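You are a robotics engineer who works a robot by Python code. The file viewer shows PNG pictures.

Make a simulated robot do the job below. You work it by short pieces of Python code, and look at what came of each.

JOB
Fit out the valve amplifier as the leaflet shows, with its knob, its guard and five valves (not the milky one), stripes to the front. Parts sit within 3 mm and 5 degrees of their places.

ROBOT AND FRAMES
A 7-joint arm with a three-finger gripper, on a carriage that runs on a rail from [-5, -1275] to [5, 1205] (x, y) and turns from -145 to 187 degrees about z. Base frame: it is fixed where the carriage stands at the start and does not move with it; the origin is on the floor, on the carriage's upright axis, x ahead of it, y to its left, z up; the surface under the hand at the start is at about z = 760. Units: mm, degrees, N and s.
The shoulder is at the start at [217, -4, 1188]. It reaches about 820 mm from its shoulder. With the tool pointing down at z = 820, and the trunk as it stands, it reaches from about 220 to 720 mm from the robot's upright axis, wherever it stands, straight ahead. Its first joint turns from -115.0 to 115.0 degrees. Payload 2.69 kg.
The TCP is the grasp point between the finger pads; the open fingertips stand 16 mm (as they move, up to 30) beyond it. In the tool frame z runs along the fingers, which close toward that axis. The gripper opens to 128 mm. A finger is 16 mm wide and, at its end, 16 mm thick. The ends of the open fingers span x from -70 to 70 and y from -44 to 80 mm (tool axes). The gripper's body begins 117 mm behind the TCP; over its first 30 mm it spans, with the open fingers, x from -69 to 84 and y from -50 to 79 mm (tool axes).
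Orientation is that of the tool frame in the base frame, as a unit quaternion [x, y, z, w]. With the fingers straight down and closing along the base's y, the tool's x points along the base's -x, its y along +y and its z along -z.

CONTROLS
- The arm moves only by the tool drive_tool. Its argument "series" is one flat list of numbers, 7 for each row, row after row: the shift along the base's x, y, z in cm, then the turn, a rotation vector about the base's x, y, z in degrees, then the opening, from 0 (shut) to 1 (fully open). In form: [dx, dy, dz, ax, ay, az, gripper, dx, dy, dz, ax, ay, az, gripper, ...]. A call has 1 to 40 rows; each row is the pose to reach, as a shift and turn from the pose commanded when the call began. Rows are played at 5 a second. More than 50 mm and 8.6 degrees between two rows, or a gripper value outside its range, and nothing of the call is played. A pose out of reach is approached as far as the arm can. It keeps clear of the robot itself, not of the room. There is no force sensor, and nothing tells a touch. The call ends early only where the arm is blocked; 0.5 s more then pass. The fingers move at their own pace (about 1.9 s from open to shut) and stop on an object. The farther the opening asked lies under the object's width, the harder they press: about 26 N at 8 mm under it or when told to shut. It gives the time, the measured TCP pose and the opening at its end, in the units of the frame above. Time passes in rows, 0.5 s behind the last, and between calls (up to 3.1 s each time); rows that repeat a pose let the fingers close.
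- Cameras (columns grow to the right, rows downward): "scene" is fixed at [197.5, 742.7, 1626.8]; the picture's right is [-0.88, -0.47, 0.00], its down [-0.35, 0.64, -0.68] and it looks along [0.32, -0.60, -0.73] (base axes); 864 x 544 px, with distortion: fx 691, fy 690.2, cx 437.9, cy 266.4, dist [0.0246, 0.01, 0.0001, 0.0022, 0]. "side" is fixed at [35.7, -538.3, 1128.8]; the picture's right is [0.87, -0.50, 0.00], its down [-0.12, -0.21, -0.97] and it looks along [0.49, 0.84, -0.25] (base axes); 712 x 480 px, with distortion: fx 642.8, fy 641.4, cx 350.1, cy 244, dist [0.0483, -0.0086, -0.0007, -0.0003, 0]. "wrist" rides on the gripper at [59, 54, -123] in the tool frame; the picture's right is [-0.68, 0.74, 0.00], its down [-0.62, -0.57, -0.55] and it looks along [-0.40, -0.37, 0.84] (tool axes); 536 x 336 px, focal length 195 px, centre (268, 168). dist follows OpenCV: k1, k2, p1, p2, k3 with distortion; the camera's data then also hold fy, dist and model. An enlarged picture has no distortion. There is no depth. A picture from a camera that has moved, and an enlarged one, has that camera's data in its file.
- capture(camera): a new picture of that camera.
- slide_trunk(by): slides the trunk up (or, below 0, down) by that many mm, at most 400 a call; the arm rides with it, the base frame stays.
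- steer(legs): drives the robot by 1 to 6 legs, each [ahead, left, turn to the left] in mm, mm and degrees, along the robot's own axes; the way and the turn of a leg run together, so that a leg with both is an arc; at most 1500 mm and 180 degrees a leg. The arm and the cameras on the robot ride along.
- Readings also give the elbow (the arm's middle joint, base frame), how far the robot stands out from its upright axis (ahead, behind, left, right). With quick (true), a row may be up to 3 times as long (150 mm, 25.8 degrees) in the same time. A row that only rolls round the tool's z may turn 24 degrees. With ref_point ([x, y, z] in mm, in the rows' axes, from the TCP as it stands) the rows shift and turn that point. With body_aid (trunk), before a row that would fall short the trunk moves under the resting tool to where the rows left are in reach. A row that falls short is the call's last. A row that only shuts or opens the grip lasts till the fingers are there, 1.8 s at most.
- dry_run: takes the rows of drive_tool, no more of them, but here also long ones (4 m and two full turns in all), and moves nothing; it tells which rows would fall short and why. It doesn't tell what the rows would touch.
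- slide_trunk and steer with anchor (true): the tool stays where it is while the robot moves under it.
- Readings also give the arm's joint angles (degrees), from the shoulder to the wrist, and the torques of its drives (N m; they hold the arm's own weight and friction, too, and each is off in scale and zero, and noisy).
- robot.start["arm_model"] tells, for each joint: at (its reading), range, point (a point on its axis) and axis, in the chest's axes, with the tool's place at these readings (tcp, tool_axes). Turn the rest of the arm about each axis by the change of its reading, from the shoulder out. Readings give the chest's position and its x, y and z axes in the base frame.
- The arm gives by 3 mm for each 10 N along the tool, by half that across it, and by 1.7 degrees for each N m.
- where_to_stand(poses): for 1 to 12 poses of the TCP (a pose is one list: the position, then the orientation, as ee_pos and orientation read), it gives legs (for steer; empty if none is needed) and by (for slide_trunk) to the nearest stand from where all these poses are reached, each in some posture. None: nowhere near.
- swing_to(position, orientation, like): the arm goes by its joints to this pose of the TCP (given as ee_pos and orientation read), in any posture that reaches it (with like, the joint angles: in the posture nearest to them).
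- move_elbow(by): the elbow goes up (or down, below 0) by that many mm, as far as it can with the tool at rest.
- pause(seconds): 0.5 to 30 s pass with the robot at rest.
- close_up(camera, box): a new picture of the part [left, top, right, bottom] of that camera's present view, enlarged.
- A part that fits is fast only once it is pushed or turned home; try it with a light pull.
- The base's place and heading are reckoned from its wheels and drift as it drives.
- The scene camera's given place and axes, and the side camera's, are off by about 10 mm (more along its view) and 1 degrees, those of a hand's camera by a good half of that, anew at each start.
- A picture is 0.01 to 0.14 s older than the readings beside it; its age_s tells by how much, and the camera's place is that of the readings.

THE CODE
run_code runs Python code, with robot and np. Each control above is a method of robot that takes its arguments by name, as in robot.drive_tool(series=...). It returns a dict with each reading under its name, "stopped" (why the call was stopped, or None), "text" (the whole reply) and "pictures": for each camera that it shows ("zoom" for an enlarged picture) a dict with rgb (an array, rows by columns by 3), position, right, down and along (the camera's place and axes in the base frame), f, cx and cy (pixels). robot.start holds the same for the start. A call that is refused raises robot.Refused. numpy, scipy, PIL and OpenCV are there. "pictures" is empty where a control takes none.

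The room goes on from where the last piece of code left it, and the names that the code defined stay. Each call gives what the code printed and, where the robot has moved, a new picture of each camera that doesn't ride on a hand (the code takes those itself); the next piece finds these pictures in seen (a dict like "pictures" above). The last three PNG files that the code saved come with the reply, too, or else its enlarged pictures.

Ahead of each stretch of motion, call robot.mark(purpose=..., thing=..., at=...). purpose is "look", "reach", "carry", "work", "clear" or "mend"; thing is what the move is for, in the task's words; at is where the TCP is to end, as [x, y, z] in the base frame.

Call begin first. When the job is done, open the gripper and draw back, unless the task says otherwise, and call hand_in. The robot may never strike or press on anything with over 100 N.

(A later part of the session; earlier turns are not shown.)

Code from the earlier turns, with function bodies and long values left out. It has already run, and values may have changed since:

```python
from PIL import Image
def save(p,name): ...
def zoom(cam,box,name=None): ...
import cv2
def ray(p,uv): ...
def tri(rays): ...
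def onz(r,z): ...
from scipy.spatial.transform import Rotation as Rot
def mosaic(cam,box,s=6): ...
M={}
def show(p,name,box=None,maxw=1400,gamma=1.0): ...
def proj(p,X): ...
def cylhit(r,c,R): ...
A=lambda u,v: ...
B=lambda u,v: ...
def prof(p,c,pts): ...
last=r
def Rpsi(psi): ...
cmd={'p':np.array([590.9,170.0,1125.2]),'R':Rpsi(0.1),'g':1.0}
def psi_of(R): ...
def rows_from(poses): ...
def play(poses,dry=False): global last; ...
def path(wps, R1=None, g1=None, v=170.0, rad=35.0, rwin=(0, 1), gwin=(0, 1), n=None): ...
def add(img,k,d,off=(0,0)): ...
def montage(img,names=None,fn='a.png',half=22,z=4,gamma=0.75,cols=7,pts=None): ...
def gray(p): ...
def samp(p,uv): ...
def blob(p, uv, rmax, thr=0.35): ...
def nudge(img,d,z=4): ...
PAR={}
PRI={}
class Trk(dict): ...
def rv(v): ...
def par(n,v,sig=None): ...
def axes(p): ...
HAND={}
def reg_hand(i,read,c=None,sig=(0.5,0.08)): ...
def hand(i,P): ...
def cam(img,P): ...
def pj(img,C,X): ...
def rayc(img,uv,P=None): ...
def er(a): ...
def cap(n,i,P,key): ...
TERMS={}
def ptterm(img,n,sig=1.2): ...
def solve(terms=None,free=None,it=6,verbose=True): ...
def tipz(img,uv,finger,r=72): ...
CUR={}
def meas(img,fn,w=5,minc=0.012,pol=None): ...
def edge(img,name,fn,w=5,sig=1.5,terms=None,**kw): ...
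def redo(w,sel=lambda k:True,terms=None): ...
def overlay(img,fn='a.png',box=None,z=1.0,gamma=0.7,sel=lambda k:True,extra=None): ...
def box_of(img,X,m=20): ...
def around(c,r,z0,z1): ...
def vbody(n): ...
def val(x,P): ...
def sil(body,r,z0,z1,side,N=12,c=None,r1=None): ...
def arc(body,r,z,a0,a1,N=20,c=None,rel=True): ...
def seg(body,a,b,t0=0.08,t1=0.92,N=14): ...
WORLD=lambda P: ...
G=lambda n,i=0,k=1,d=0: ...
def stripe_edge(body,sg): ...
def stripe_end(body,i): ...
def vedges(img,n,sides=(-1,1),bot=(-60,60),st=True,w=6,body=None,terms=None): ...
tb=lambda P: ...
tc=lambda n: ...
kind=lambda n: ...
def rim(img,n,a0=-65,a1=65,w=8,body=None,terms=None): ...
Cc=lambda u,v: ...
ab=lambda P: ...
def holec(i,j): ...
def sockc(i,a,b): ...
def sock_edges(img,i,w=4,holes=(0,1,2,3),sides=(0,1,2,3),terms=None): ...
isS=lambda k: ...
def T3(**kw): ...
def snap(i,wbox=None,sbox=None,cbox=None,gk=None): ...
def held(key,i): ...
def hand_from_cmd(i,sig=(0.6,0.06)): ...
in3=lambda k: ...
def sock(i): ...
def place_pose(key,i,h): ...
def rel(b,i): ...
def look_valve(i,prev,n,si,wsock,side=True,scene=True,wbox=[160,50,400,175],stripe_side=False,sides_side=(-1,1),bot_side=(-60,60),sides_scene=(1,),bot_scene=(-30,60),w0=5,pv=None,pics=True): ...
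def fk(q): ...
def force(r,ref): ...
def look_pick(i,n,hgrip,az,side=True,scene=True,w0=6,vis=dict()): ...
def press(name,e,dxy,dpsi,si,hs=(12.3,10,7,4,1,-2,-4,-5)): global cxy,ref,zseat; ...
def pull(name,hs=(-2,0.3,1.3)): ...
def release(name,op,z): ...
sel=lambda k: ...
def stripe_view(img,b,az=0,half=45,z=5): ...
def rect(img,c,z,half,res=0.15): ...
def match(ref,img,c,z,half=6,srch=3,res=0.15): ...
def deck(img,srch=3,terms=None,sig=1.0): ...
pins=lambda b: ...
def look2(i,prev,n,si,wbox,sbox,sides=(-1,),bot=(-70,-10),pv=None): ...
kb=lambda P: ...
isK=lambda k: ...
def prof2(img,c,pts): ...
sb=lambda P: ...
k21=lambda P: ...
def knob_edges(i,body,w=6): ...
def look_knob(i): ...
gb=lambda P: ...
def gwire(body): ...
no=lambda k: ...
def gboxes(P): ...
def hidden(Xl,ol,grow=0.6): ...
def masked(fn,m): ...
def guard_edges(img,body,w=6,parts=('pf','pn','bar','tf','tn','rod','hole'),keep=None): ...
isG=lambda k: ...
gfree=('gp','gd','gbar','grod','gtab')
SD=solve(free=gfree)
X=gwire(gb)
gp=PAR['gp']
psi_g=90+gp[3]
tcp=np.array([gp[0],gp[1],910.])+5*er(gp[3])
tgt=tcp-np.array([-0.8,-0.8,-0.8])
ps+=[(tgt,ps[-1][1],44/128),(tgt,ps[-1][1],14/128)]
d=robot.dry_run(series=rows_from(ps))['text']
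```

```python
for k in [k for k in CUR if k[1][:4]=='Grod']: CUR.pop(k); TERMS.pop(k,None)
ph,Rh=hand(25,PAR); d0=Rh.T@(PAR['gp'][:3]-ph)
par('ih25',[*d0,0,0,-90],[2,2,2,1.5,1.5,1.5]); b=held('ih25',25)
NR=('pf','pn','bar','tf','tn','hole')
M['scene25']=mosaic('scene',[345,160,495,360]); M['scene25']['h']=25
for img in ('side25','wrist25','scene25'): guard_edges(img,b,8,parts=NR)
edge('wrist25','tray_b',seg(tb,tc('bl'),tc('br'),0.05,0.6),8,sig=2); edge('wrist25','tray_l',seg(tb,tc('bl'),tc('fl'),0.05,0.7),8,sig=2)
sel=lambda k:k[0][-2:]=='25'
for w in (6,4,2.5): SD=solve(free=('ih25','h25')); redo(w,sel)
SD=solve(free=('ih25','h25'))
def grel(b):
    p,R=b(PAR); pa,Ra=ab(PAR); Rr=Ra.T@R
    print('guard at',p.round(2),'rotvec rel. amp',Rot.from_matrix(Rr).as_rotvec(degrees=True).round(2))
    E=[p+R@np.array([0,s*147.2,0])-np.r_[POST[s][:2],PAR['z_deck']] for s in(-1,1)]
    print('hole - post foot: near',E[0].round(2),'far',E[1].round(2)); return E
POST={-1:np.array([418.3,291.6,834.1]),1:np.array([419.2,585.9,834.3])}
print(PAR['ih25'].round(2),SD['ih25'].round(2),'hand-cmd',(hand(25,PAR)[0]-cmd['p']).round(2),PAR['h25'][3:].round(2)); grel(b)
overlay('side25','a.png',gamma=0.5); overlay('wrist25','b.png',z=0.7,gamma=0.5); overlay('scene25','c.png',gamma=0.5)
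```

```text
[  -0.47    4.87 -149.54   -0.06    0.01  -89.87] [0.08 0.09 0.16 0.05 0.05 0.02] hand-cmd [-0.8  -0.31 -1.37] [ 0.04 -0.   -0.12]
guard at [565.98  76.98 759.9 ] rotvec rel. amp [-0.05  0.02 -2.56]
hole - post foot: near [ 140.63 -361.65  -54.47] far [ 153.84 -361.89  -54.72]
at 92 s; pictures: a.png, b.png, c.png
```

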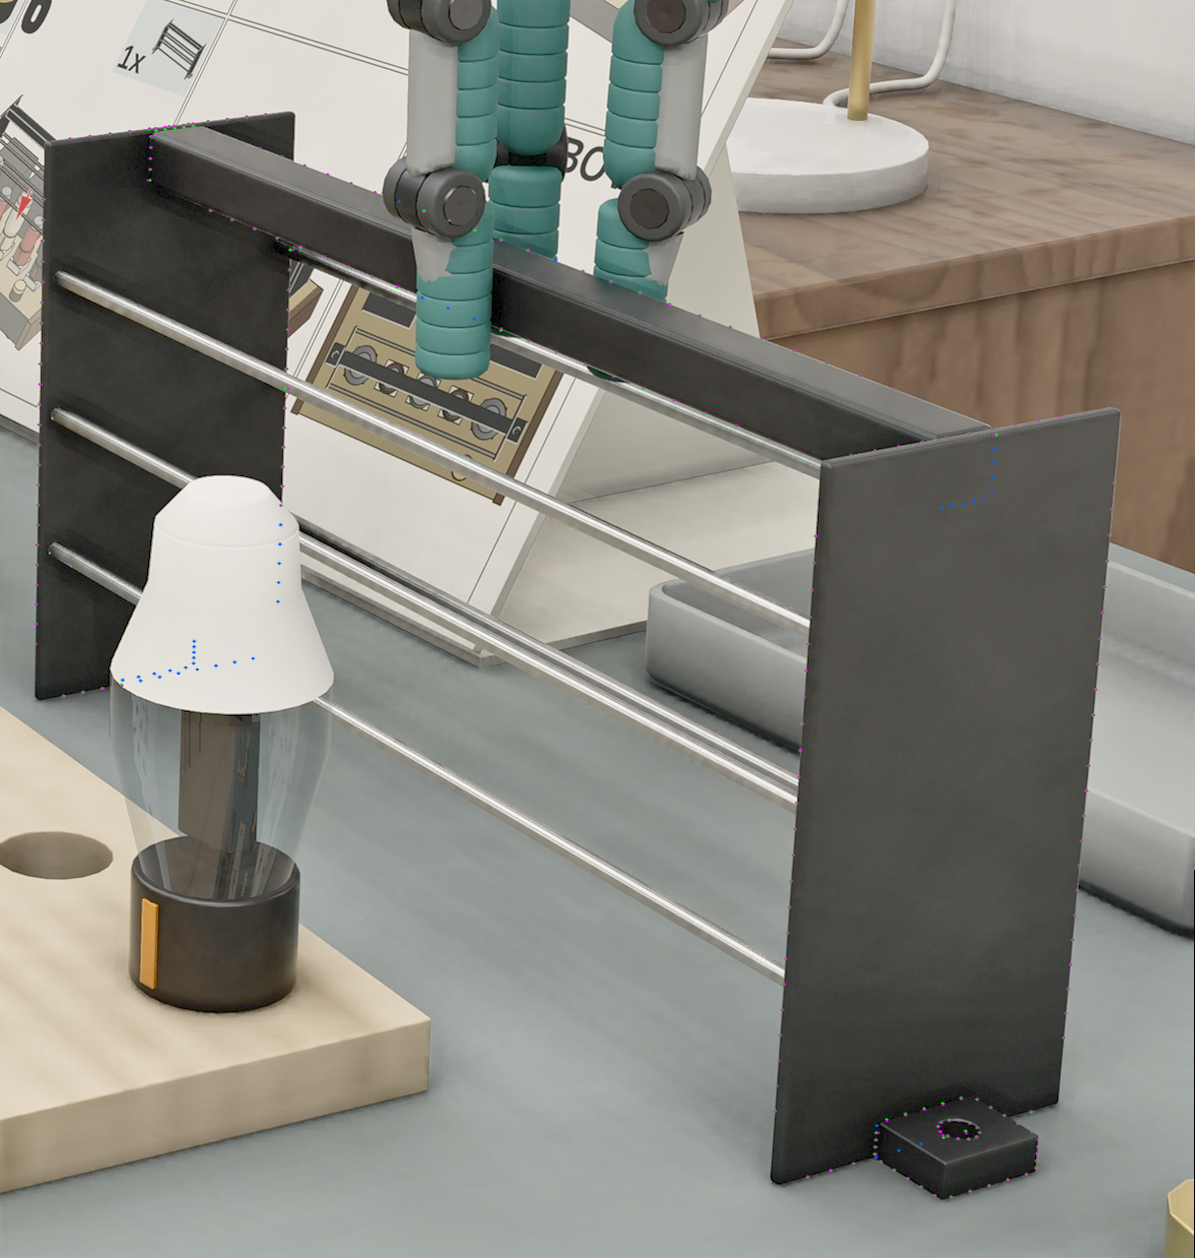

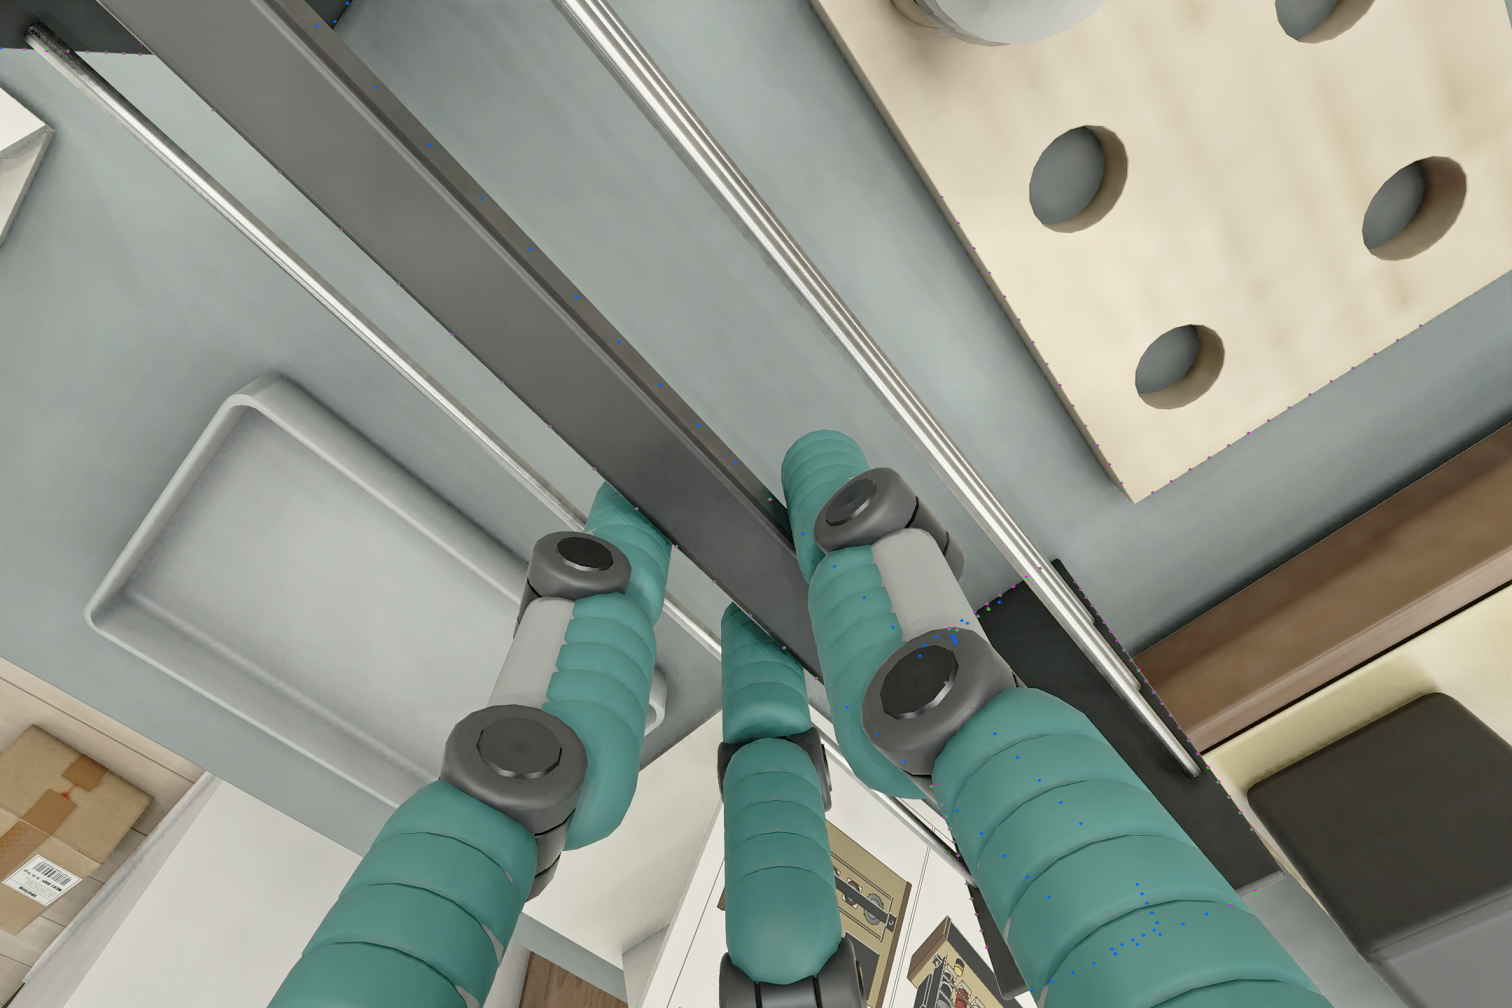

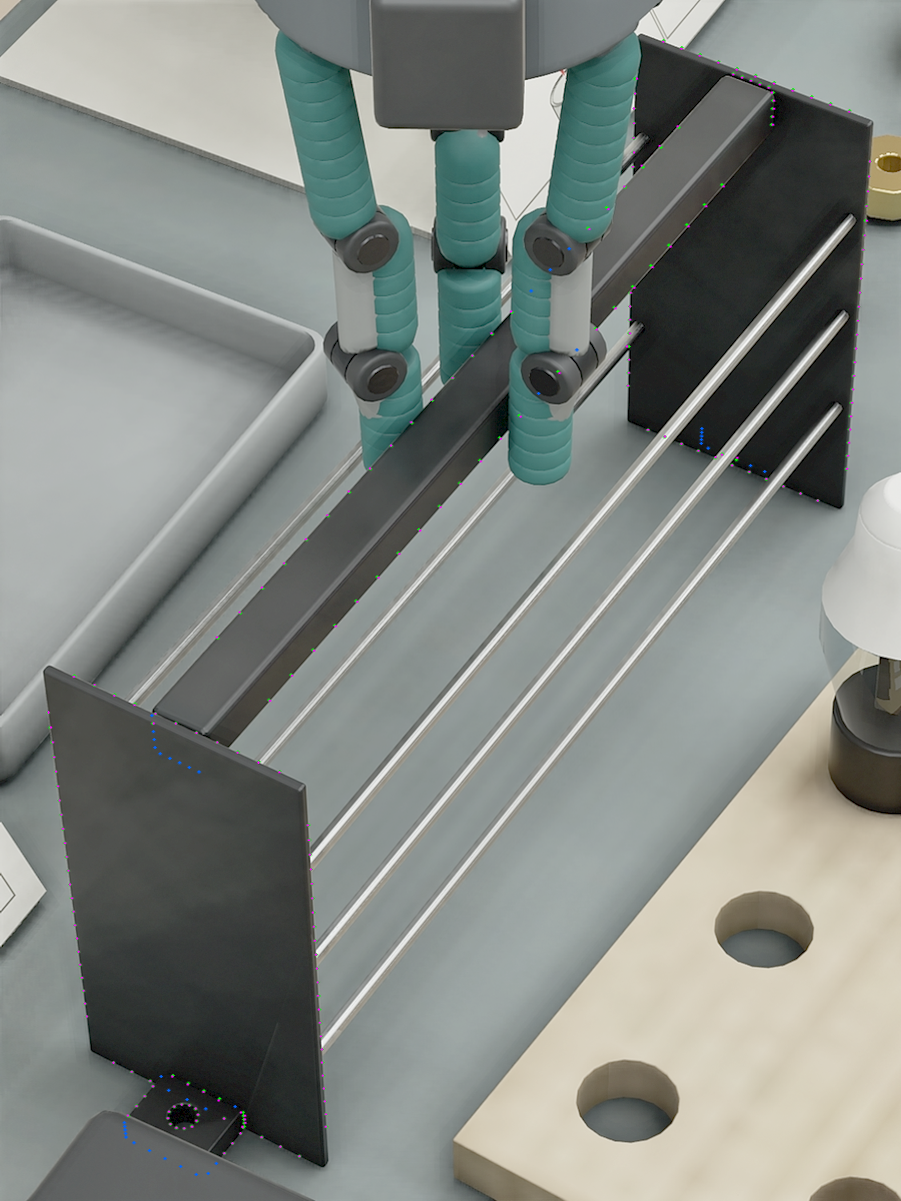

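```python
GC=(POST[-1]+POST[1])/2; gyaw=-np.degrees(np.arctan2(POST[1][0]-POST[-1][0],POST[1][1]-POST[-1][1])); print(GC,gyaw)
d=PAR['ih25']; psi=gyaw-d[5]; OFF=np.array([-0.8,-0.4,-1.5])
seat=np.r_[GC[:2],PAR['z_deck']]-rv([0,0,psi])@d[:3]; tgt=seat+[0,0,128]-OFF; c=cmd['p']
robot.mark(purpose='carry',thing='guard',at=[float(x) for x in seat.round(1)])
ps=path([[c[0],c[1],1104],[tgt[0],tgt[1],1104],tgt],Rpsi(psi),v=170,rad=75,rwin=(0.3,0.9))
for p_,R_,g_ in ps: print(p_.round(0),end=' ')
dd=robot.dry_run(series=rows_from(ps))['text']; print(len(ps),dd)
if 'every row' in dd:
    play(ps)
    w=robot.capture(camera='wrist'); save(w['pictures']['wrist'],'c.png')
```

```text
[418.75 438.75 834.2 ] -0.17521590490532474
[572.  78. 913.] [572.  78. 921.] [572.  78. 933.] [572.  78. 949.] [572.  78. 969.] [572.  78. 992.] [ 572.   78. 1018.] [ 571.   79. 1046.] [ 568.   87. 1074.] [ 559.  108. 1095.] [ 548.  137. 1104.] [ 535.  168. 1104.] [ 522.  199. 1104.] [ 510.  230. 1104.] [ 497.  260. 1104.] [ 485.  290. 1104.] [ 474.  318. 1104.] [ 464.  344. 1104.] [ 454.  368. 1104.] [ 445.  389. 1104.] [ 438.  407. 1103.] [ 432.  422. 1102.] [ 427.  433. 1099.] [ 425.  439. 1096.] [ 424.  440. 1094.] 25 every row is in reach
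t 97.7 stopped None ee [424.0, 439.6, 1093.0] ee-cmd [-0.4  0.  -0.5] rot err [ 0.08  0.24 -0.34] psi 89.4 open 26.2
   q [-67.1, 53.8, 13.0, 111.1, -17.9, 65.8, -94.0] tau [-0.5, 0.1, -11.12, -5.47, 0.08, -0.03, 0.07] chest [0.6, 222.1, 1202.0]
at 98 s; pictures: scene, side, c.png
```

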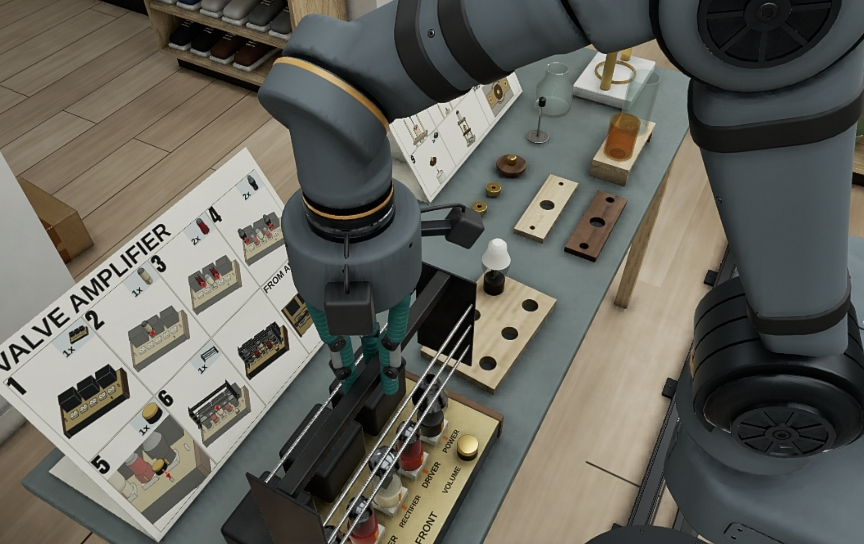

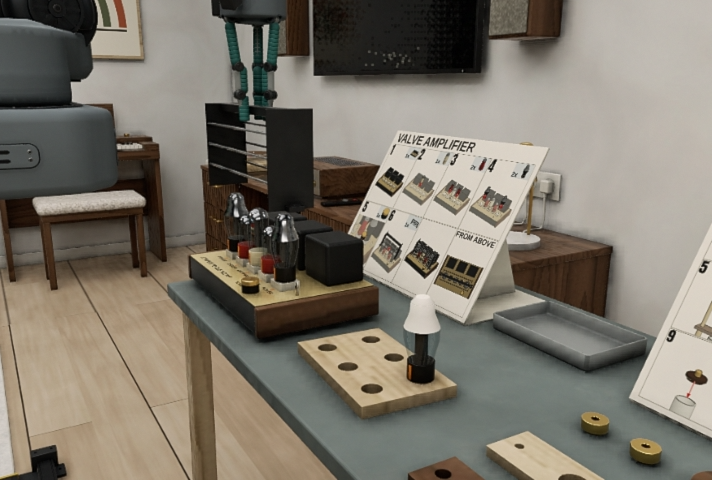

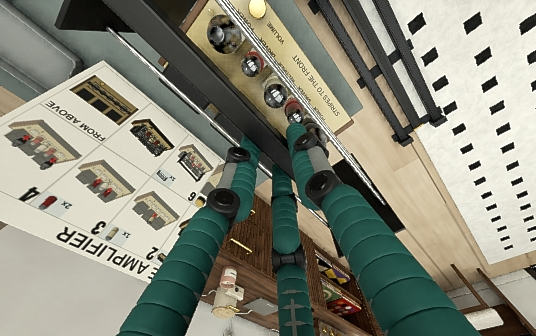

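```python
def look_guard(i,prev,wbox,sbox,cbox,w0=10,pv=None,use_deck=True):
    snap(i,wbox,sbox,cbox); hand_from_cmd(i,sig=(1.0,0.1)); key='ih%d'%i; hk='h%d'%i
    if pv is not None: PAR[hk][:3]=pv-HAND[i][0]
    par(key,PAR[prev],[1,1,1,1,1,1]); b=held(key,i); imgs=[n+str(i) for n,bx in (('wrist',wbox),('side',sbox),('scene',cbox)) if bx is not None]
    for img in imgs: guard_edges(img,b,w0,parts=NR)
    for w in (w0,6,4,2.5): solve(free=(key,hk)); redo(w,lambda k:k[0] in imgs)
    if wbox is not None and use_deck: print('deck marks',deck('wrist%d'%i,3))
    SD=solve(free=(key,hk)); print(PAR[key].round(2),SD[key].round(2),'hand-cmd',(hand(i,PAR)[0]-cmd['p']).round(2))
    return b,grel(b),imgs
b,E,imgs=look_guard(26,'ih25',[50,0,420,245],[198,95,320,300],[240,255,490,544])
overlay('side26','a.png',gamma=0.5); overlay('scene26','b.png',z=0.8,gamma=0.5); zoom('side',[395,225,490,305],'c.png')
```

```text
deck marks 11
[  -0.31    4.78 -148.96   -0.17   -0.    -89.87] [0.08 0.08 0.21 0.04 0.05 0.03] hand-cmd [-1.06  0.04 -1.56]
guard at [418.07 439.13 943.04] rotvec rel. amp [-0.1   0.03 -0.32]
hole - post foot: near [ -1.53   0.34 128.79] far [  0.18   0.43 128.3 ]
at 98 s; pictures: a.png, b.png, c.png
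```

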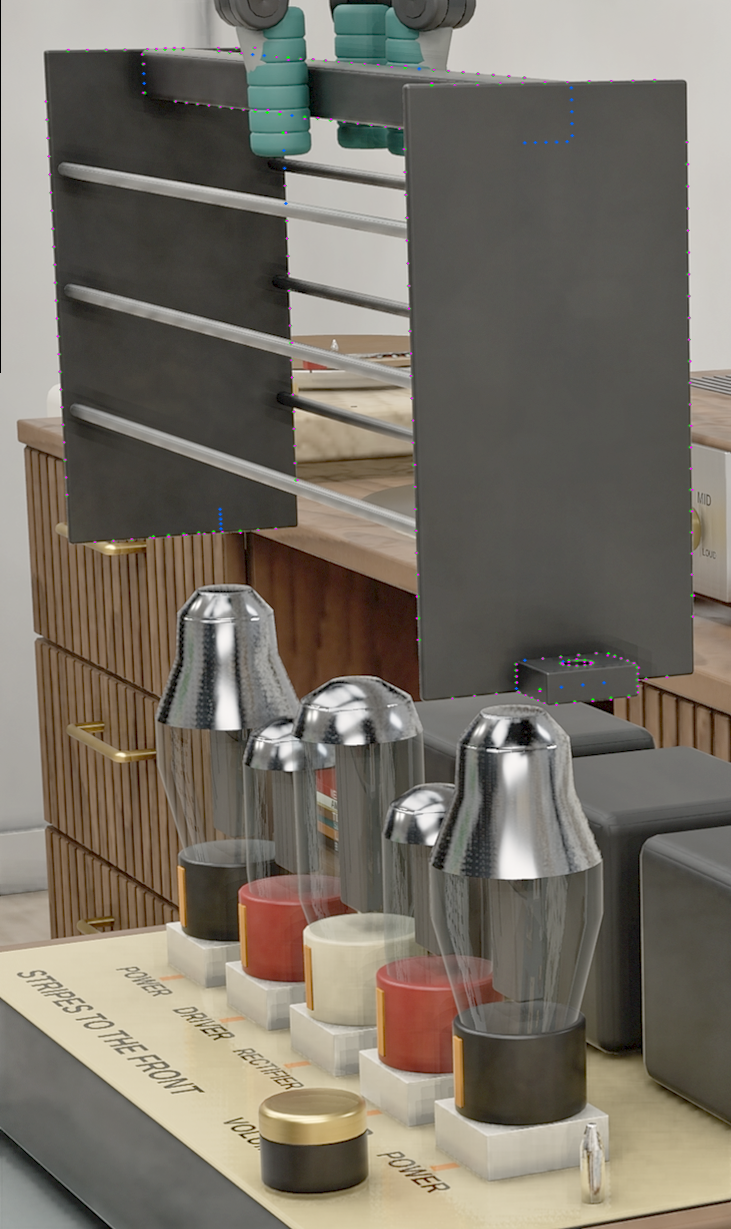

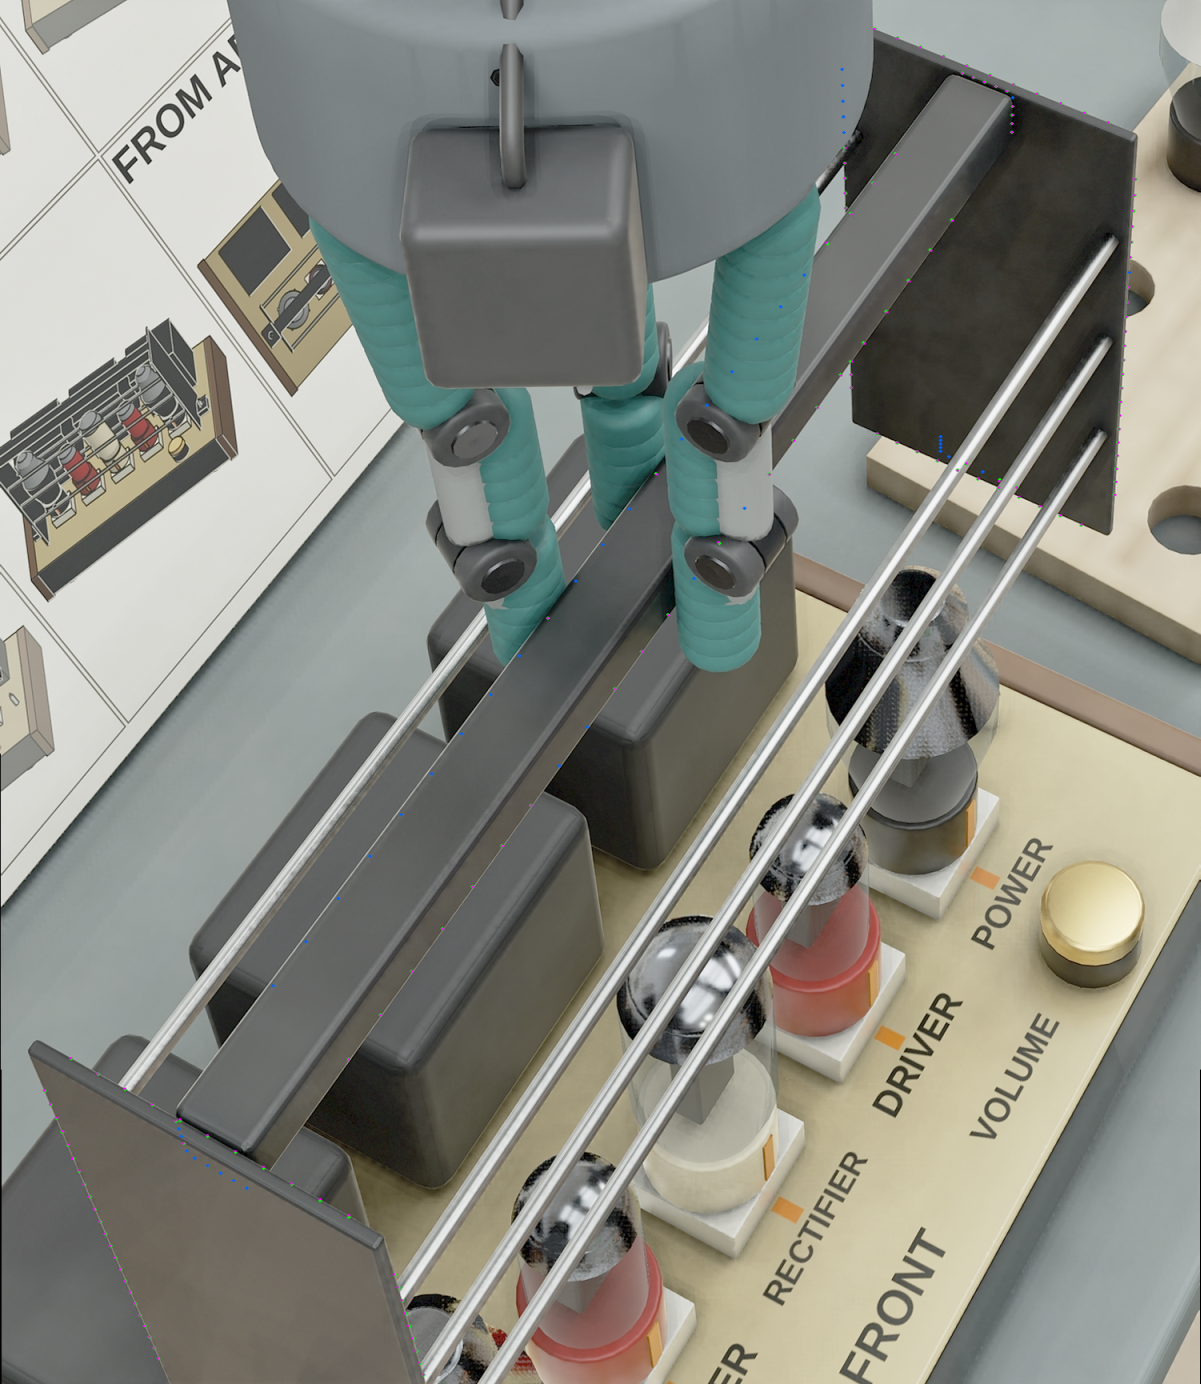

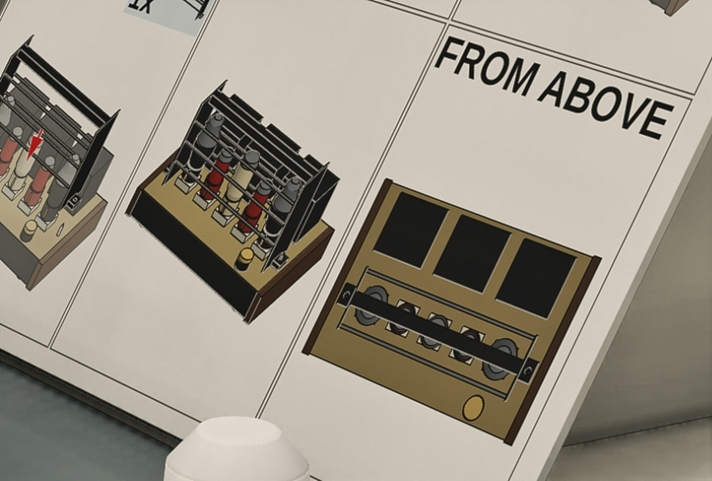

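```python
hm=(E[0][2]+E[1][2])/2
tgt=cmd['p']+[0.4,-0.2,-(hm-23.5)]
robot.mark(purpose='carry',thing='guard',at=[float(x) for x in seat.round(1)])
play(path([tgt],Rpsi(psi_of(cmd['R'])+0.15),v=90))
b,E,imgs=look_guard(27,'ih26',[50,0,420,245],[198,165,320,305],[260,310,490,544],w0=8)
overlay('side27','a.png',gamma=0.5,z=1.5); overlay('scene27','b.png',z=0.8,gamma=0.5); overlay('wrist27','c.png',z=0.7,gamma=0.5)
```

```text
t 100.0 stopped None ee [425.0, 437.9, 987.6] ee-cmd [ 0.2 -1.5 -0.9] rot err [0.08 0.24 0.07] psi 89.9 open 26.2
   q [-74.1, 62.6, 28.5, 117.1, -10.2, 40.2, -88.8] tau [-0.12, -0.21, -13.81, -3.97, -0.07, 0.04, 0.1] chest [0.4, 221.3, 1205.3]
deck marks 11
[  -0.34    4.7  -148.57   -0.22    0.06  -89.89] [0.06 0.08 0.16 0.04 0.05 0.02] hand-cmd [-0.38 -0.47 -2.16]
guard at [419.18 438.83 837.78] rotvec rel. amp [ 0.02 -0.    0.11]
hole - post foot: near [ 0.68  0.03 23.22] far [ 0.17  0.13 23.34]
at 100 s; pictures: scene, side, a.png, b.png, c.png
```

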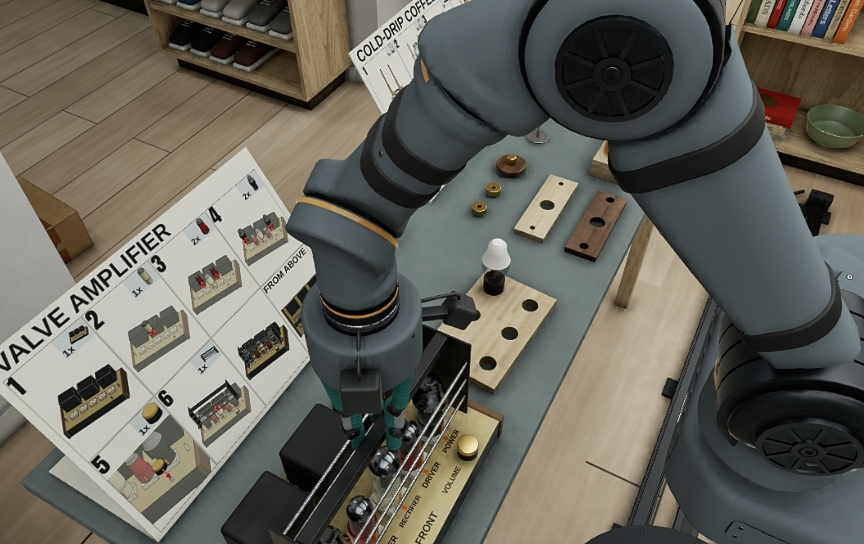

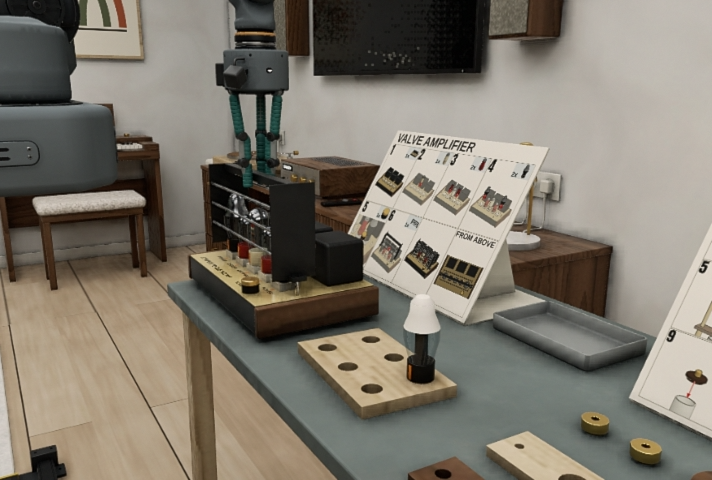

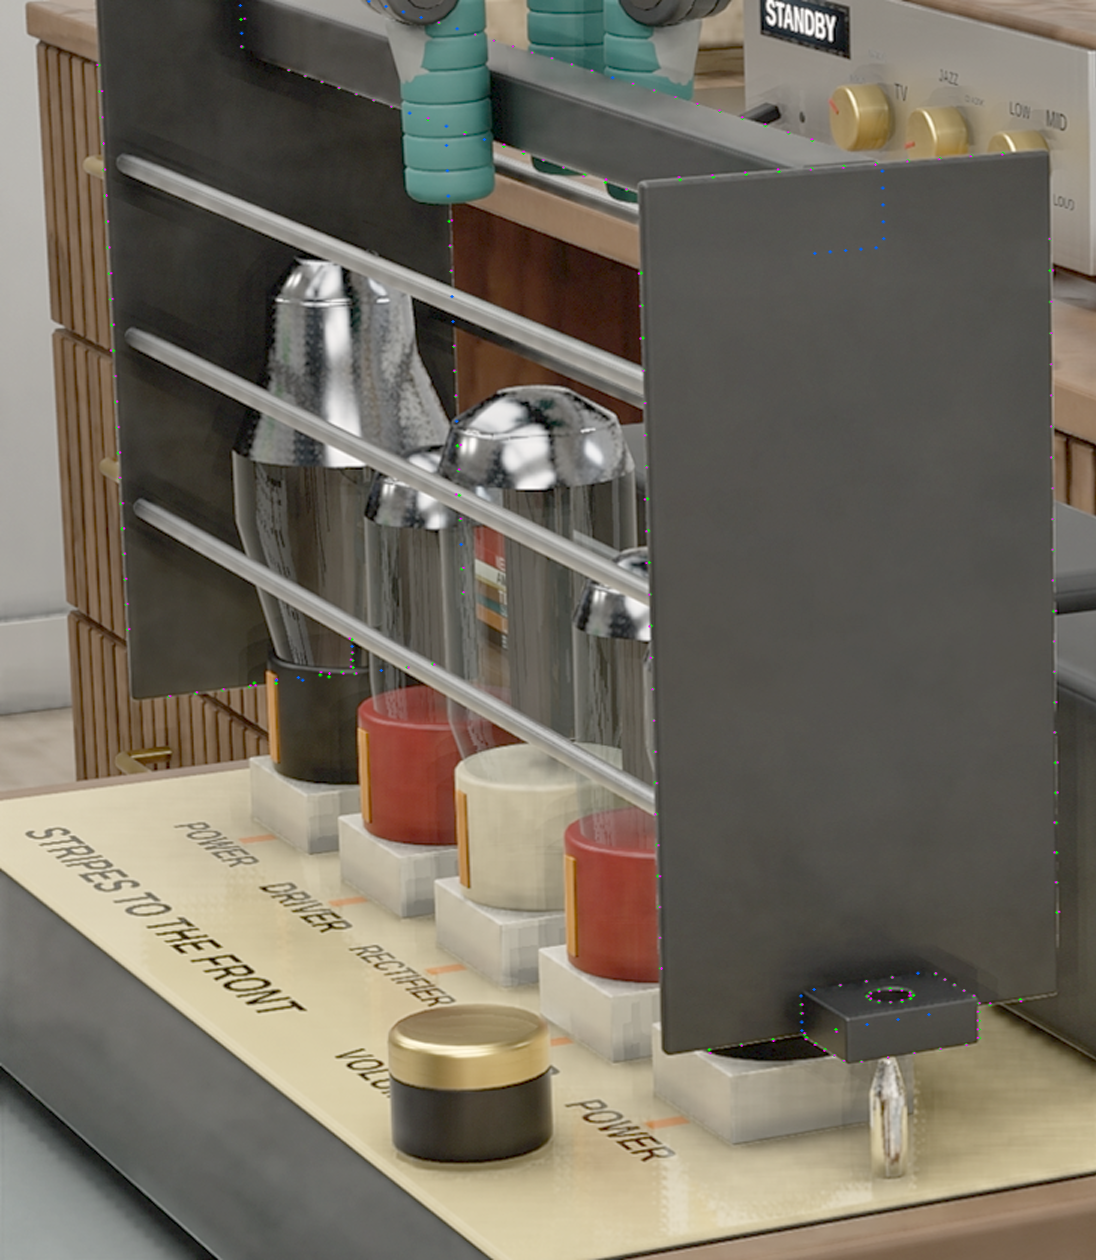

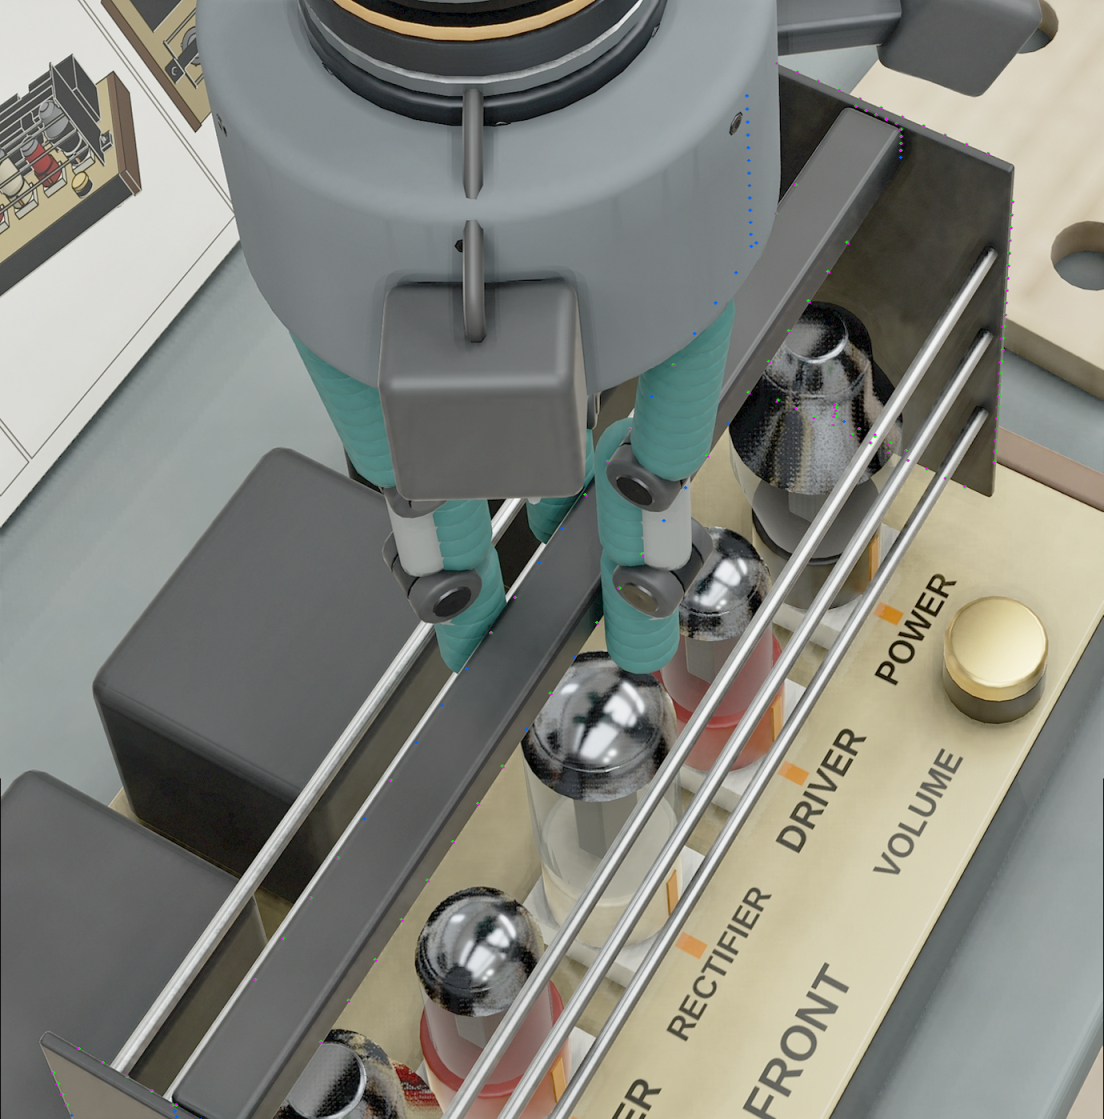

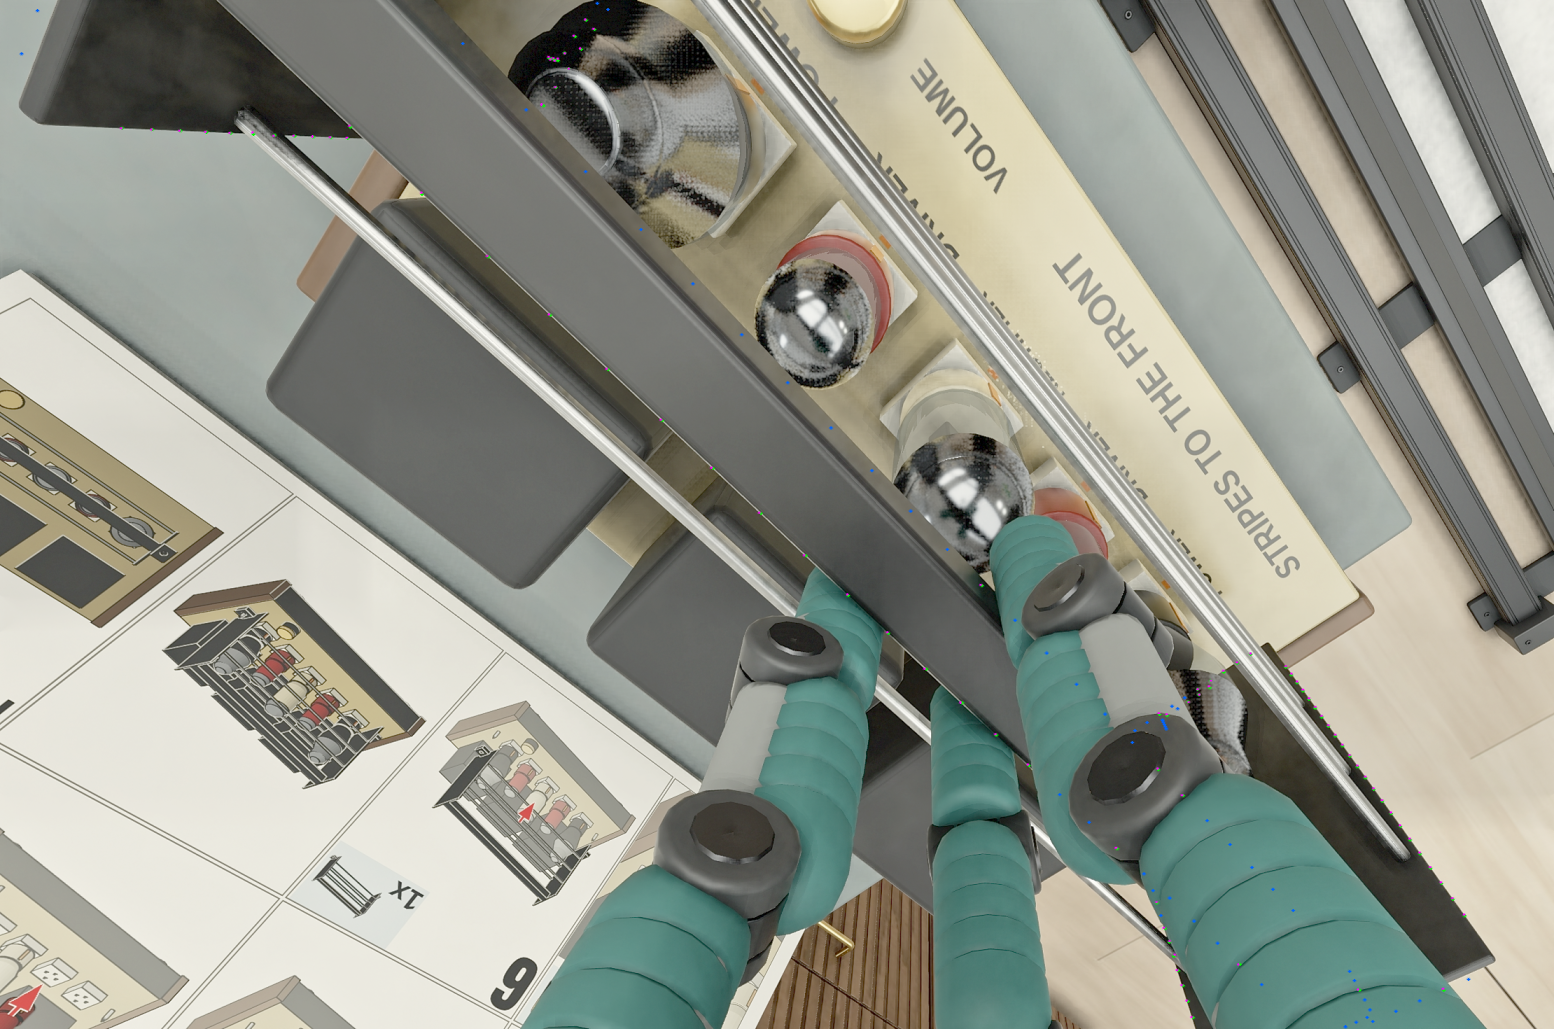

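```python
e=(E[0]+E[1])/2; OFF=np.array([-0.6,-0.45,-1.8])
F,h=press('guard',e,[-0.3,0.0],-0.05,0,hs=(21.5,18.5,15,11,7,3.5,0.5,-2.5,-4.5,-5.5))
b,E,imgs=look_guard(28,'ih27',[50,0,420,245],[198,175,320,305],[260,320,490,544],w0=10,pv=np.r_[hand(27,PAR)[0][:2]+[-0.3,0],last['ee_pos'][2]])
overlay('side28','a.png',gamma=0.5,z=1.5); overlay('scene28','b.png',z=0.8,gamma=0.5)
```

```text
t 102.1 stopped None ee [422.7, 439.0, 964.7] ee-cmd [-1.8 -0.4  5. ] rot err [0.16 0.32 0.12] psi 89.9 open 26.2
   q [-74.4, 63.0, 32.4, 117.7, -8.7, 35.0, -87.5] tau [0.07, -0.18, -8.4, -2.35, -0.28, -0.27, 0.26] chest [0.4, 221.6, 1205.1]
force on the hand about [-1.7 -0.3 17.6] N
hand over seat 1.3
deck marks 10
[  -0.5     4.27 -148.22   -0.44    0.2   -89.94] [0.06 0.08 0.16 0.05 0.05 0.02] hand-cmd [-0.66 -0.34  3.18]
guard at [418.68 439.05 814.69] rotvec rel. amp [-0.02 -0.09  0.08]
hole - post foot: near [0.09 0.25 0.24] far [-0.23  0.35  0.15]
at 102 s; pictures: scene, side, a.png, b.png
```

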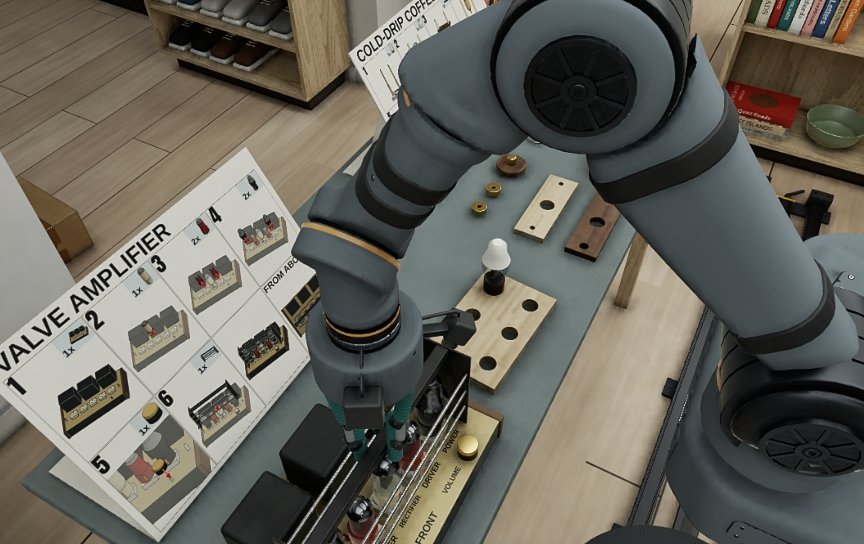

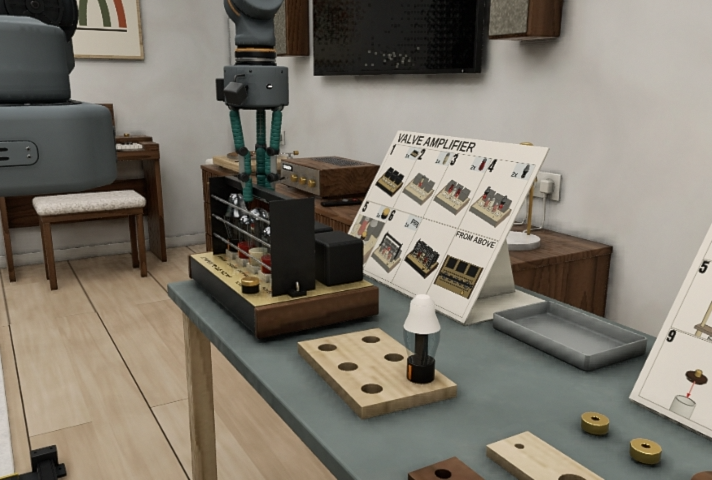

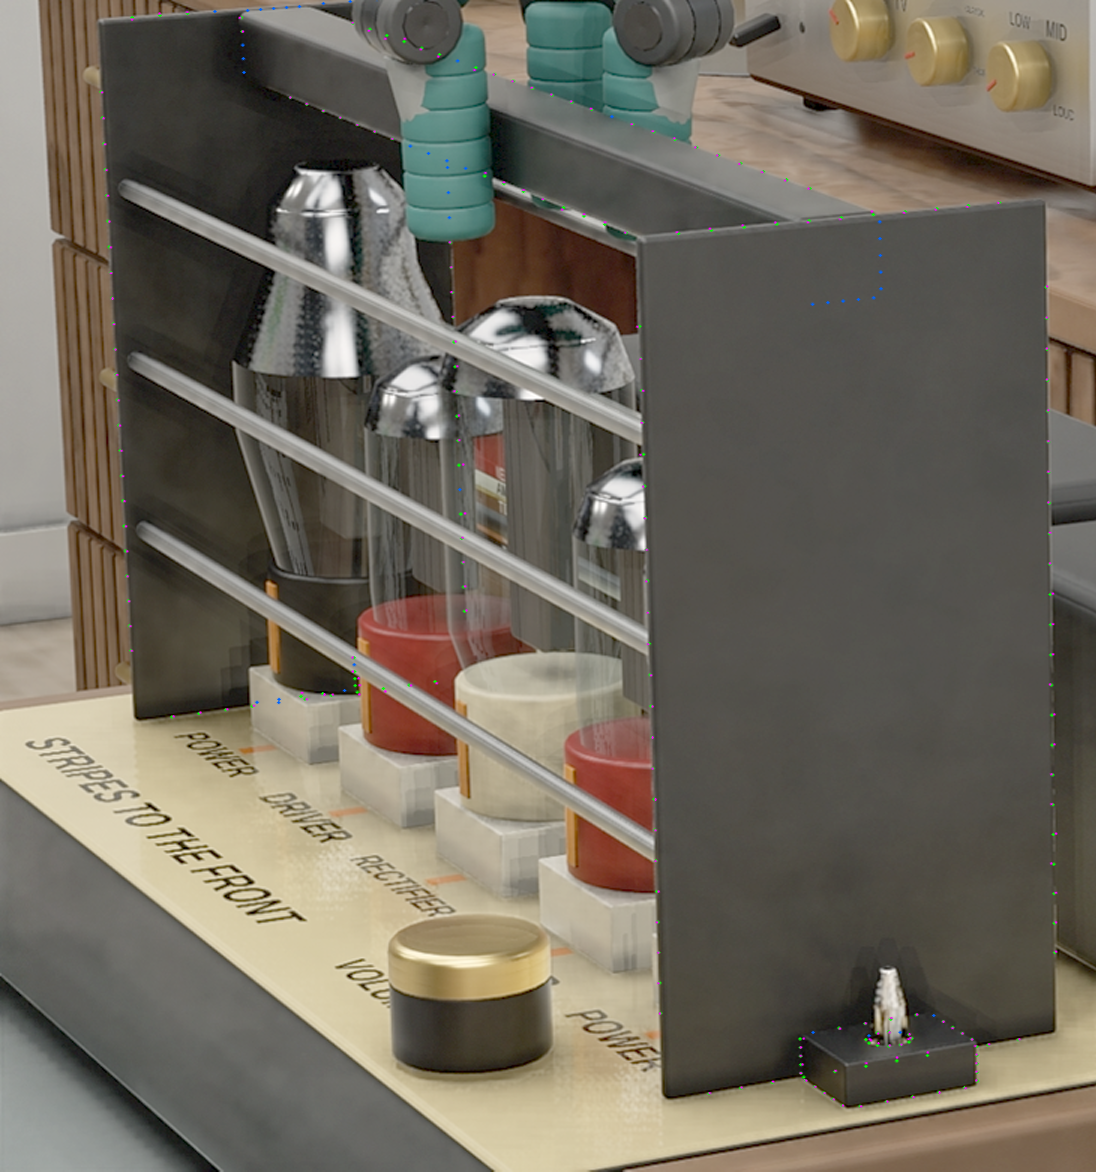

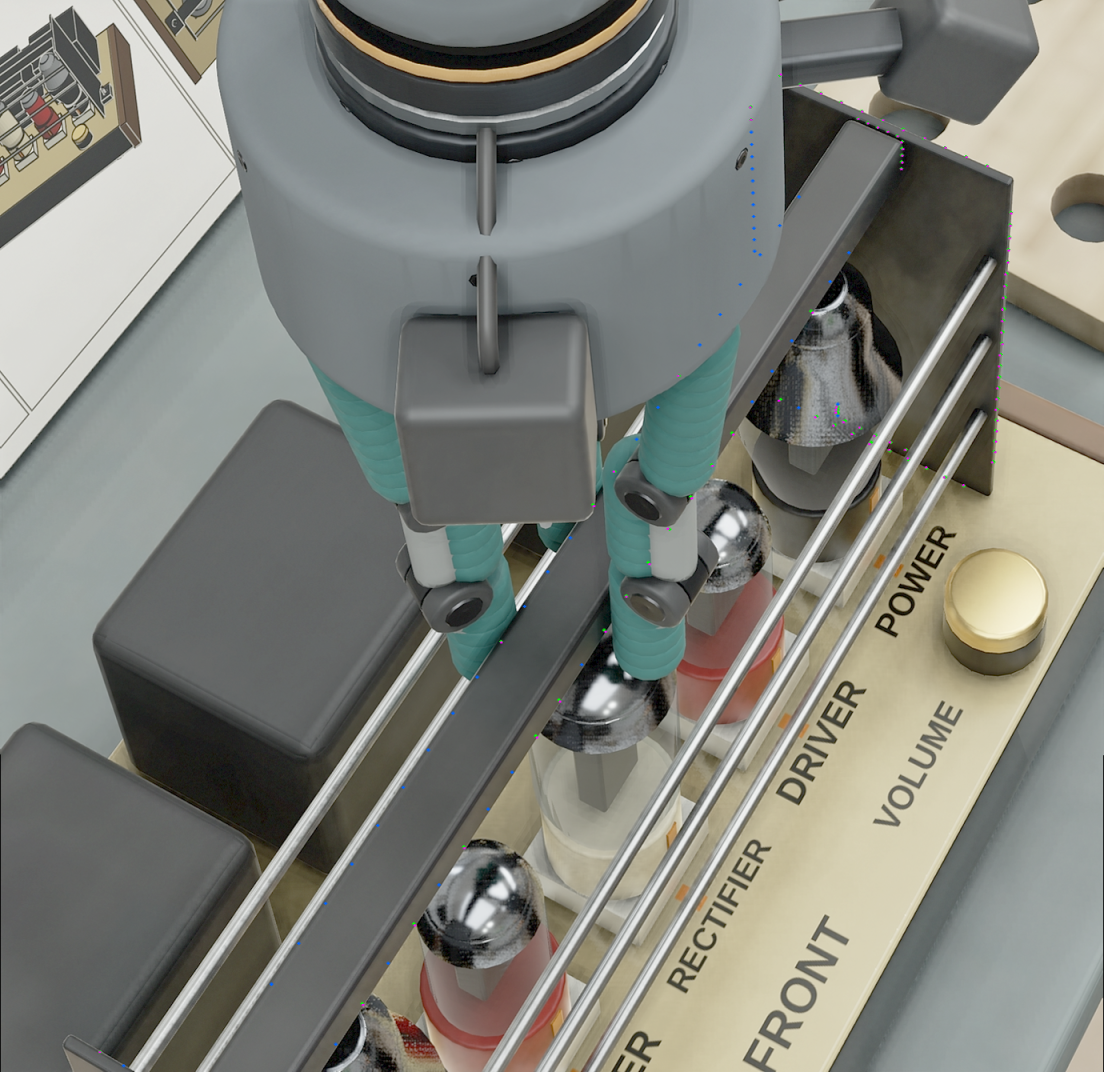

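```python
pull('guard',(-2.5,0,1.2))
b,E,imgs=look_guard(29,'ih28',None,[198,175,320,305],[400,320,490,460],w0=8,pv=hand(28,PAR)[0])
a_=np.hstack([M['side28']['rgb'][600:770,400:720],M['side29']['rgb'][600:770,400:720]]); a_=(255*(a_/255.)**0.6).astype(np.uint8); Image.fromarray(cv2.resize(a_,None,fx=2.4,fy=2.4,interpolation=cv2.INTER_CUBIC)).save('a.png')
```

```text
t 102.8 stopped None ee [422.8, 439.1, 964.8] ee-cmd [-1.7 -0.3 -1.6] rot err [0.   0.32 0.12] psi 89.9 open 26.2
   q [-74.4, 63.0, 32.0, 118.0, -8.8, 35.0, -87.5] tau [-0.49, -0.03, -14.12, -3.59, -0.08, -0.02, 0.06] chest [2.1, 220.3, 1204.9]
force on the hand about [ 1.   0.1 -1.5] N
[  -0.14    3.95 -149.09   -0.53   -0.01  -90.03] [0.72 0.72 0.71 0.11 0.1  0.1 ] hand-cmd [-0.84 -0.02 -2.57]
guard at [418.91 439.27 814.77] rotvec rel. amp [ 0.02 -0.22  0.07]
hole - post foot: near [0.31 0.47 0.21] far [0.01 0.57 0.34]
at 103 s; pictures: scene, side, a.png
```

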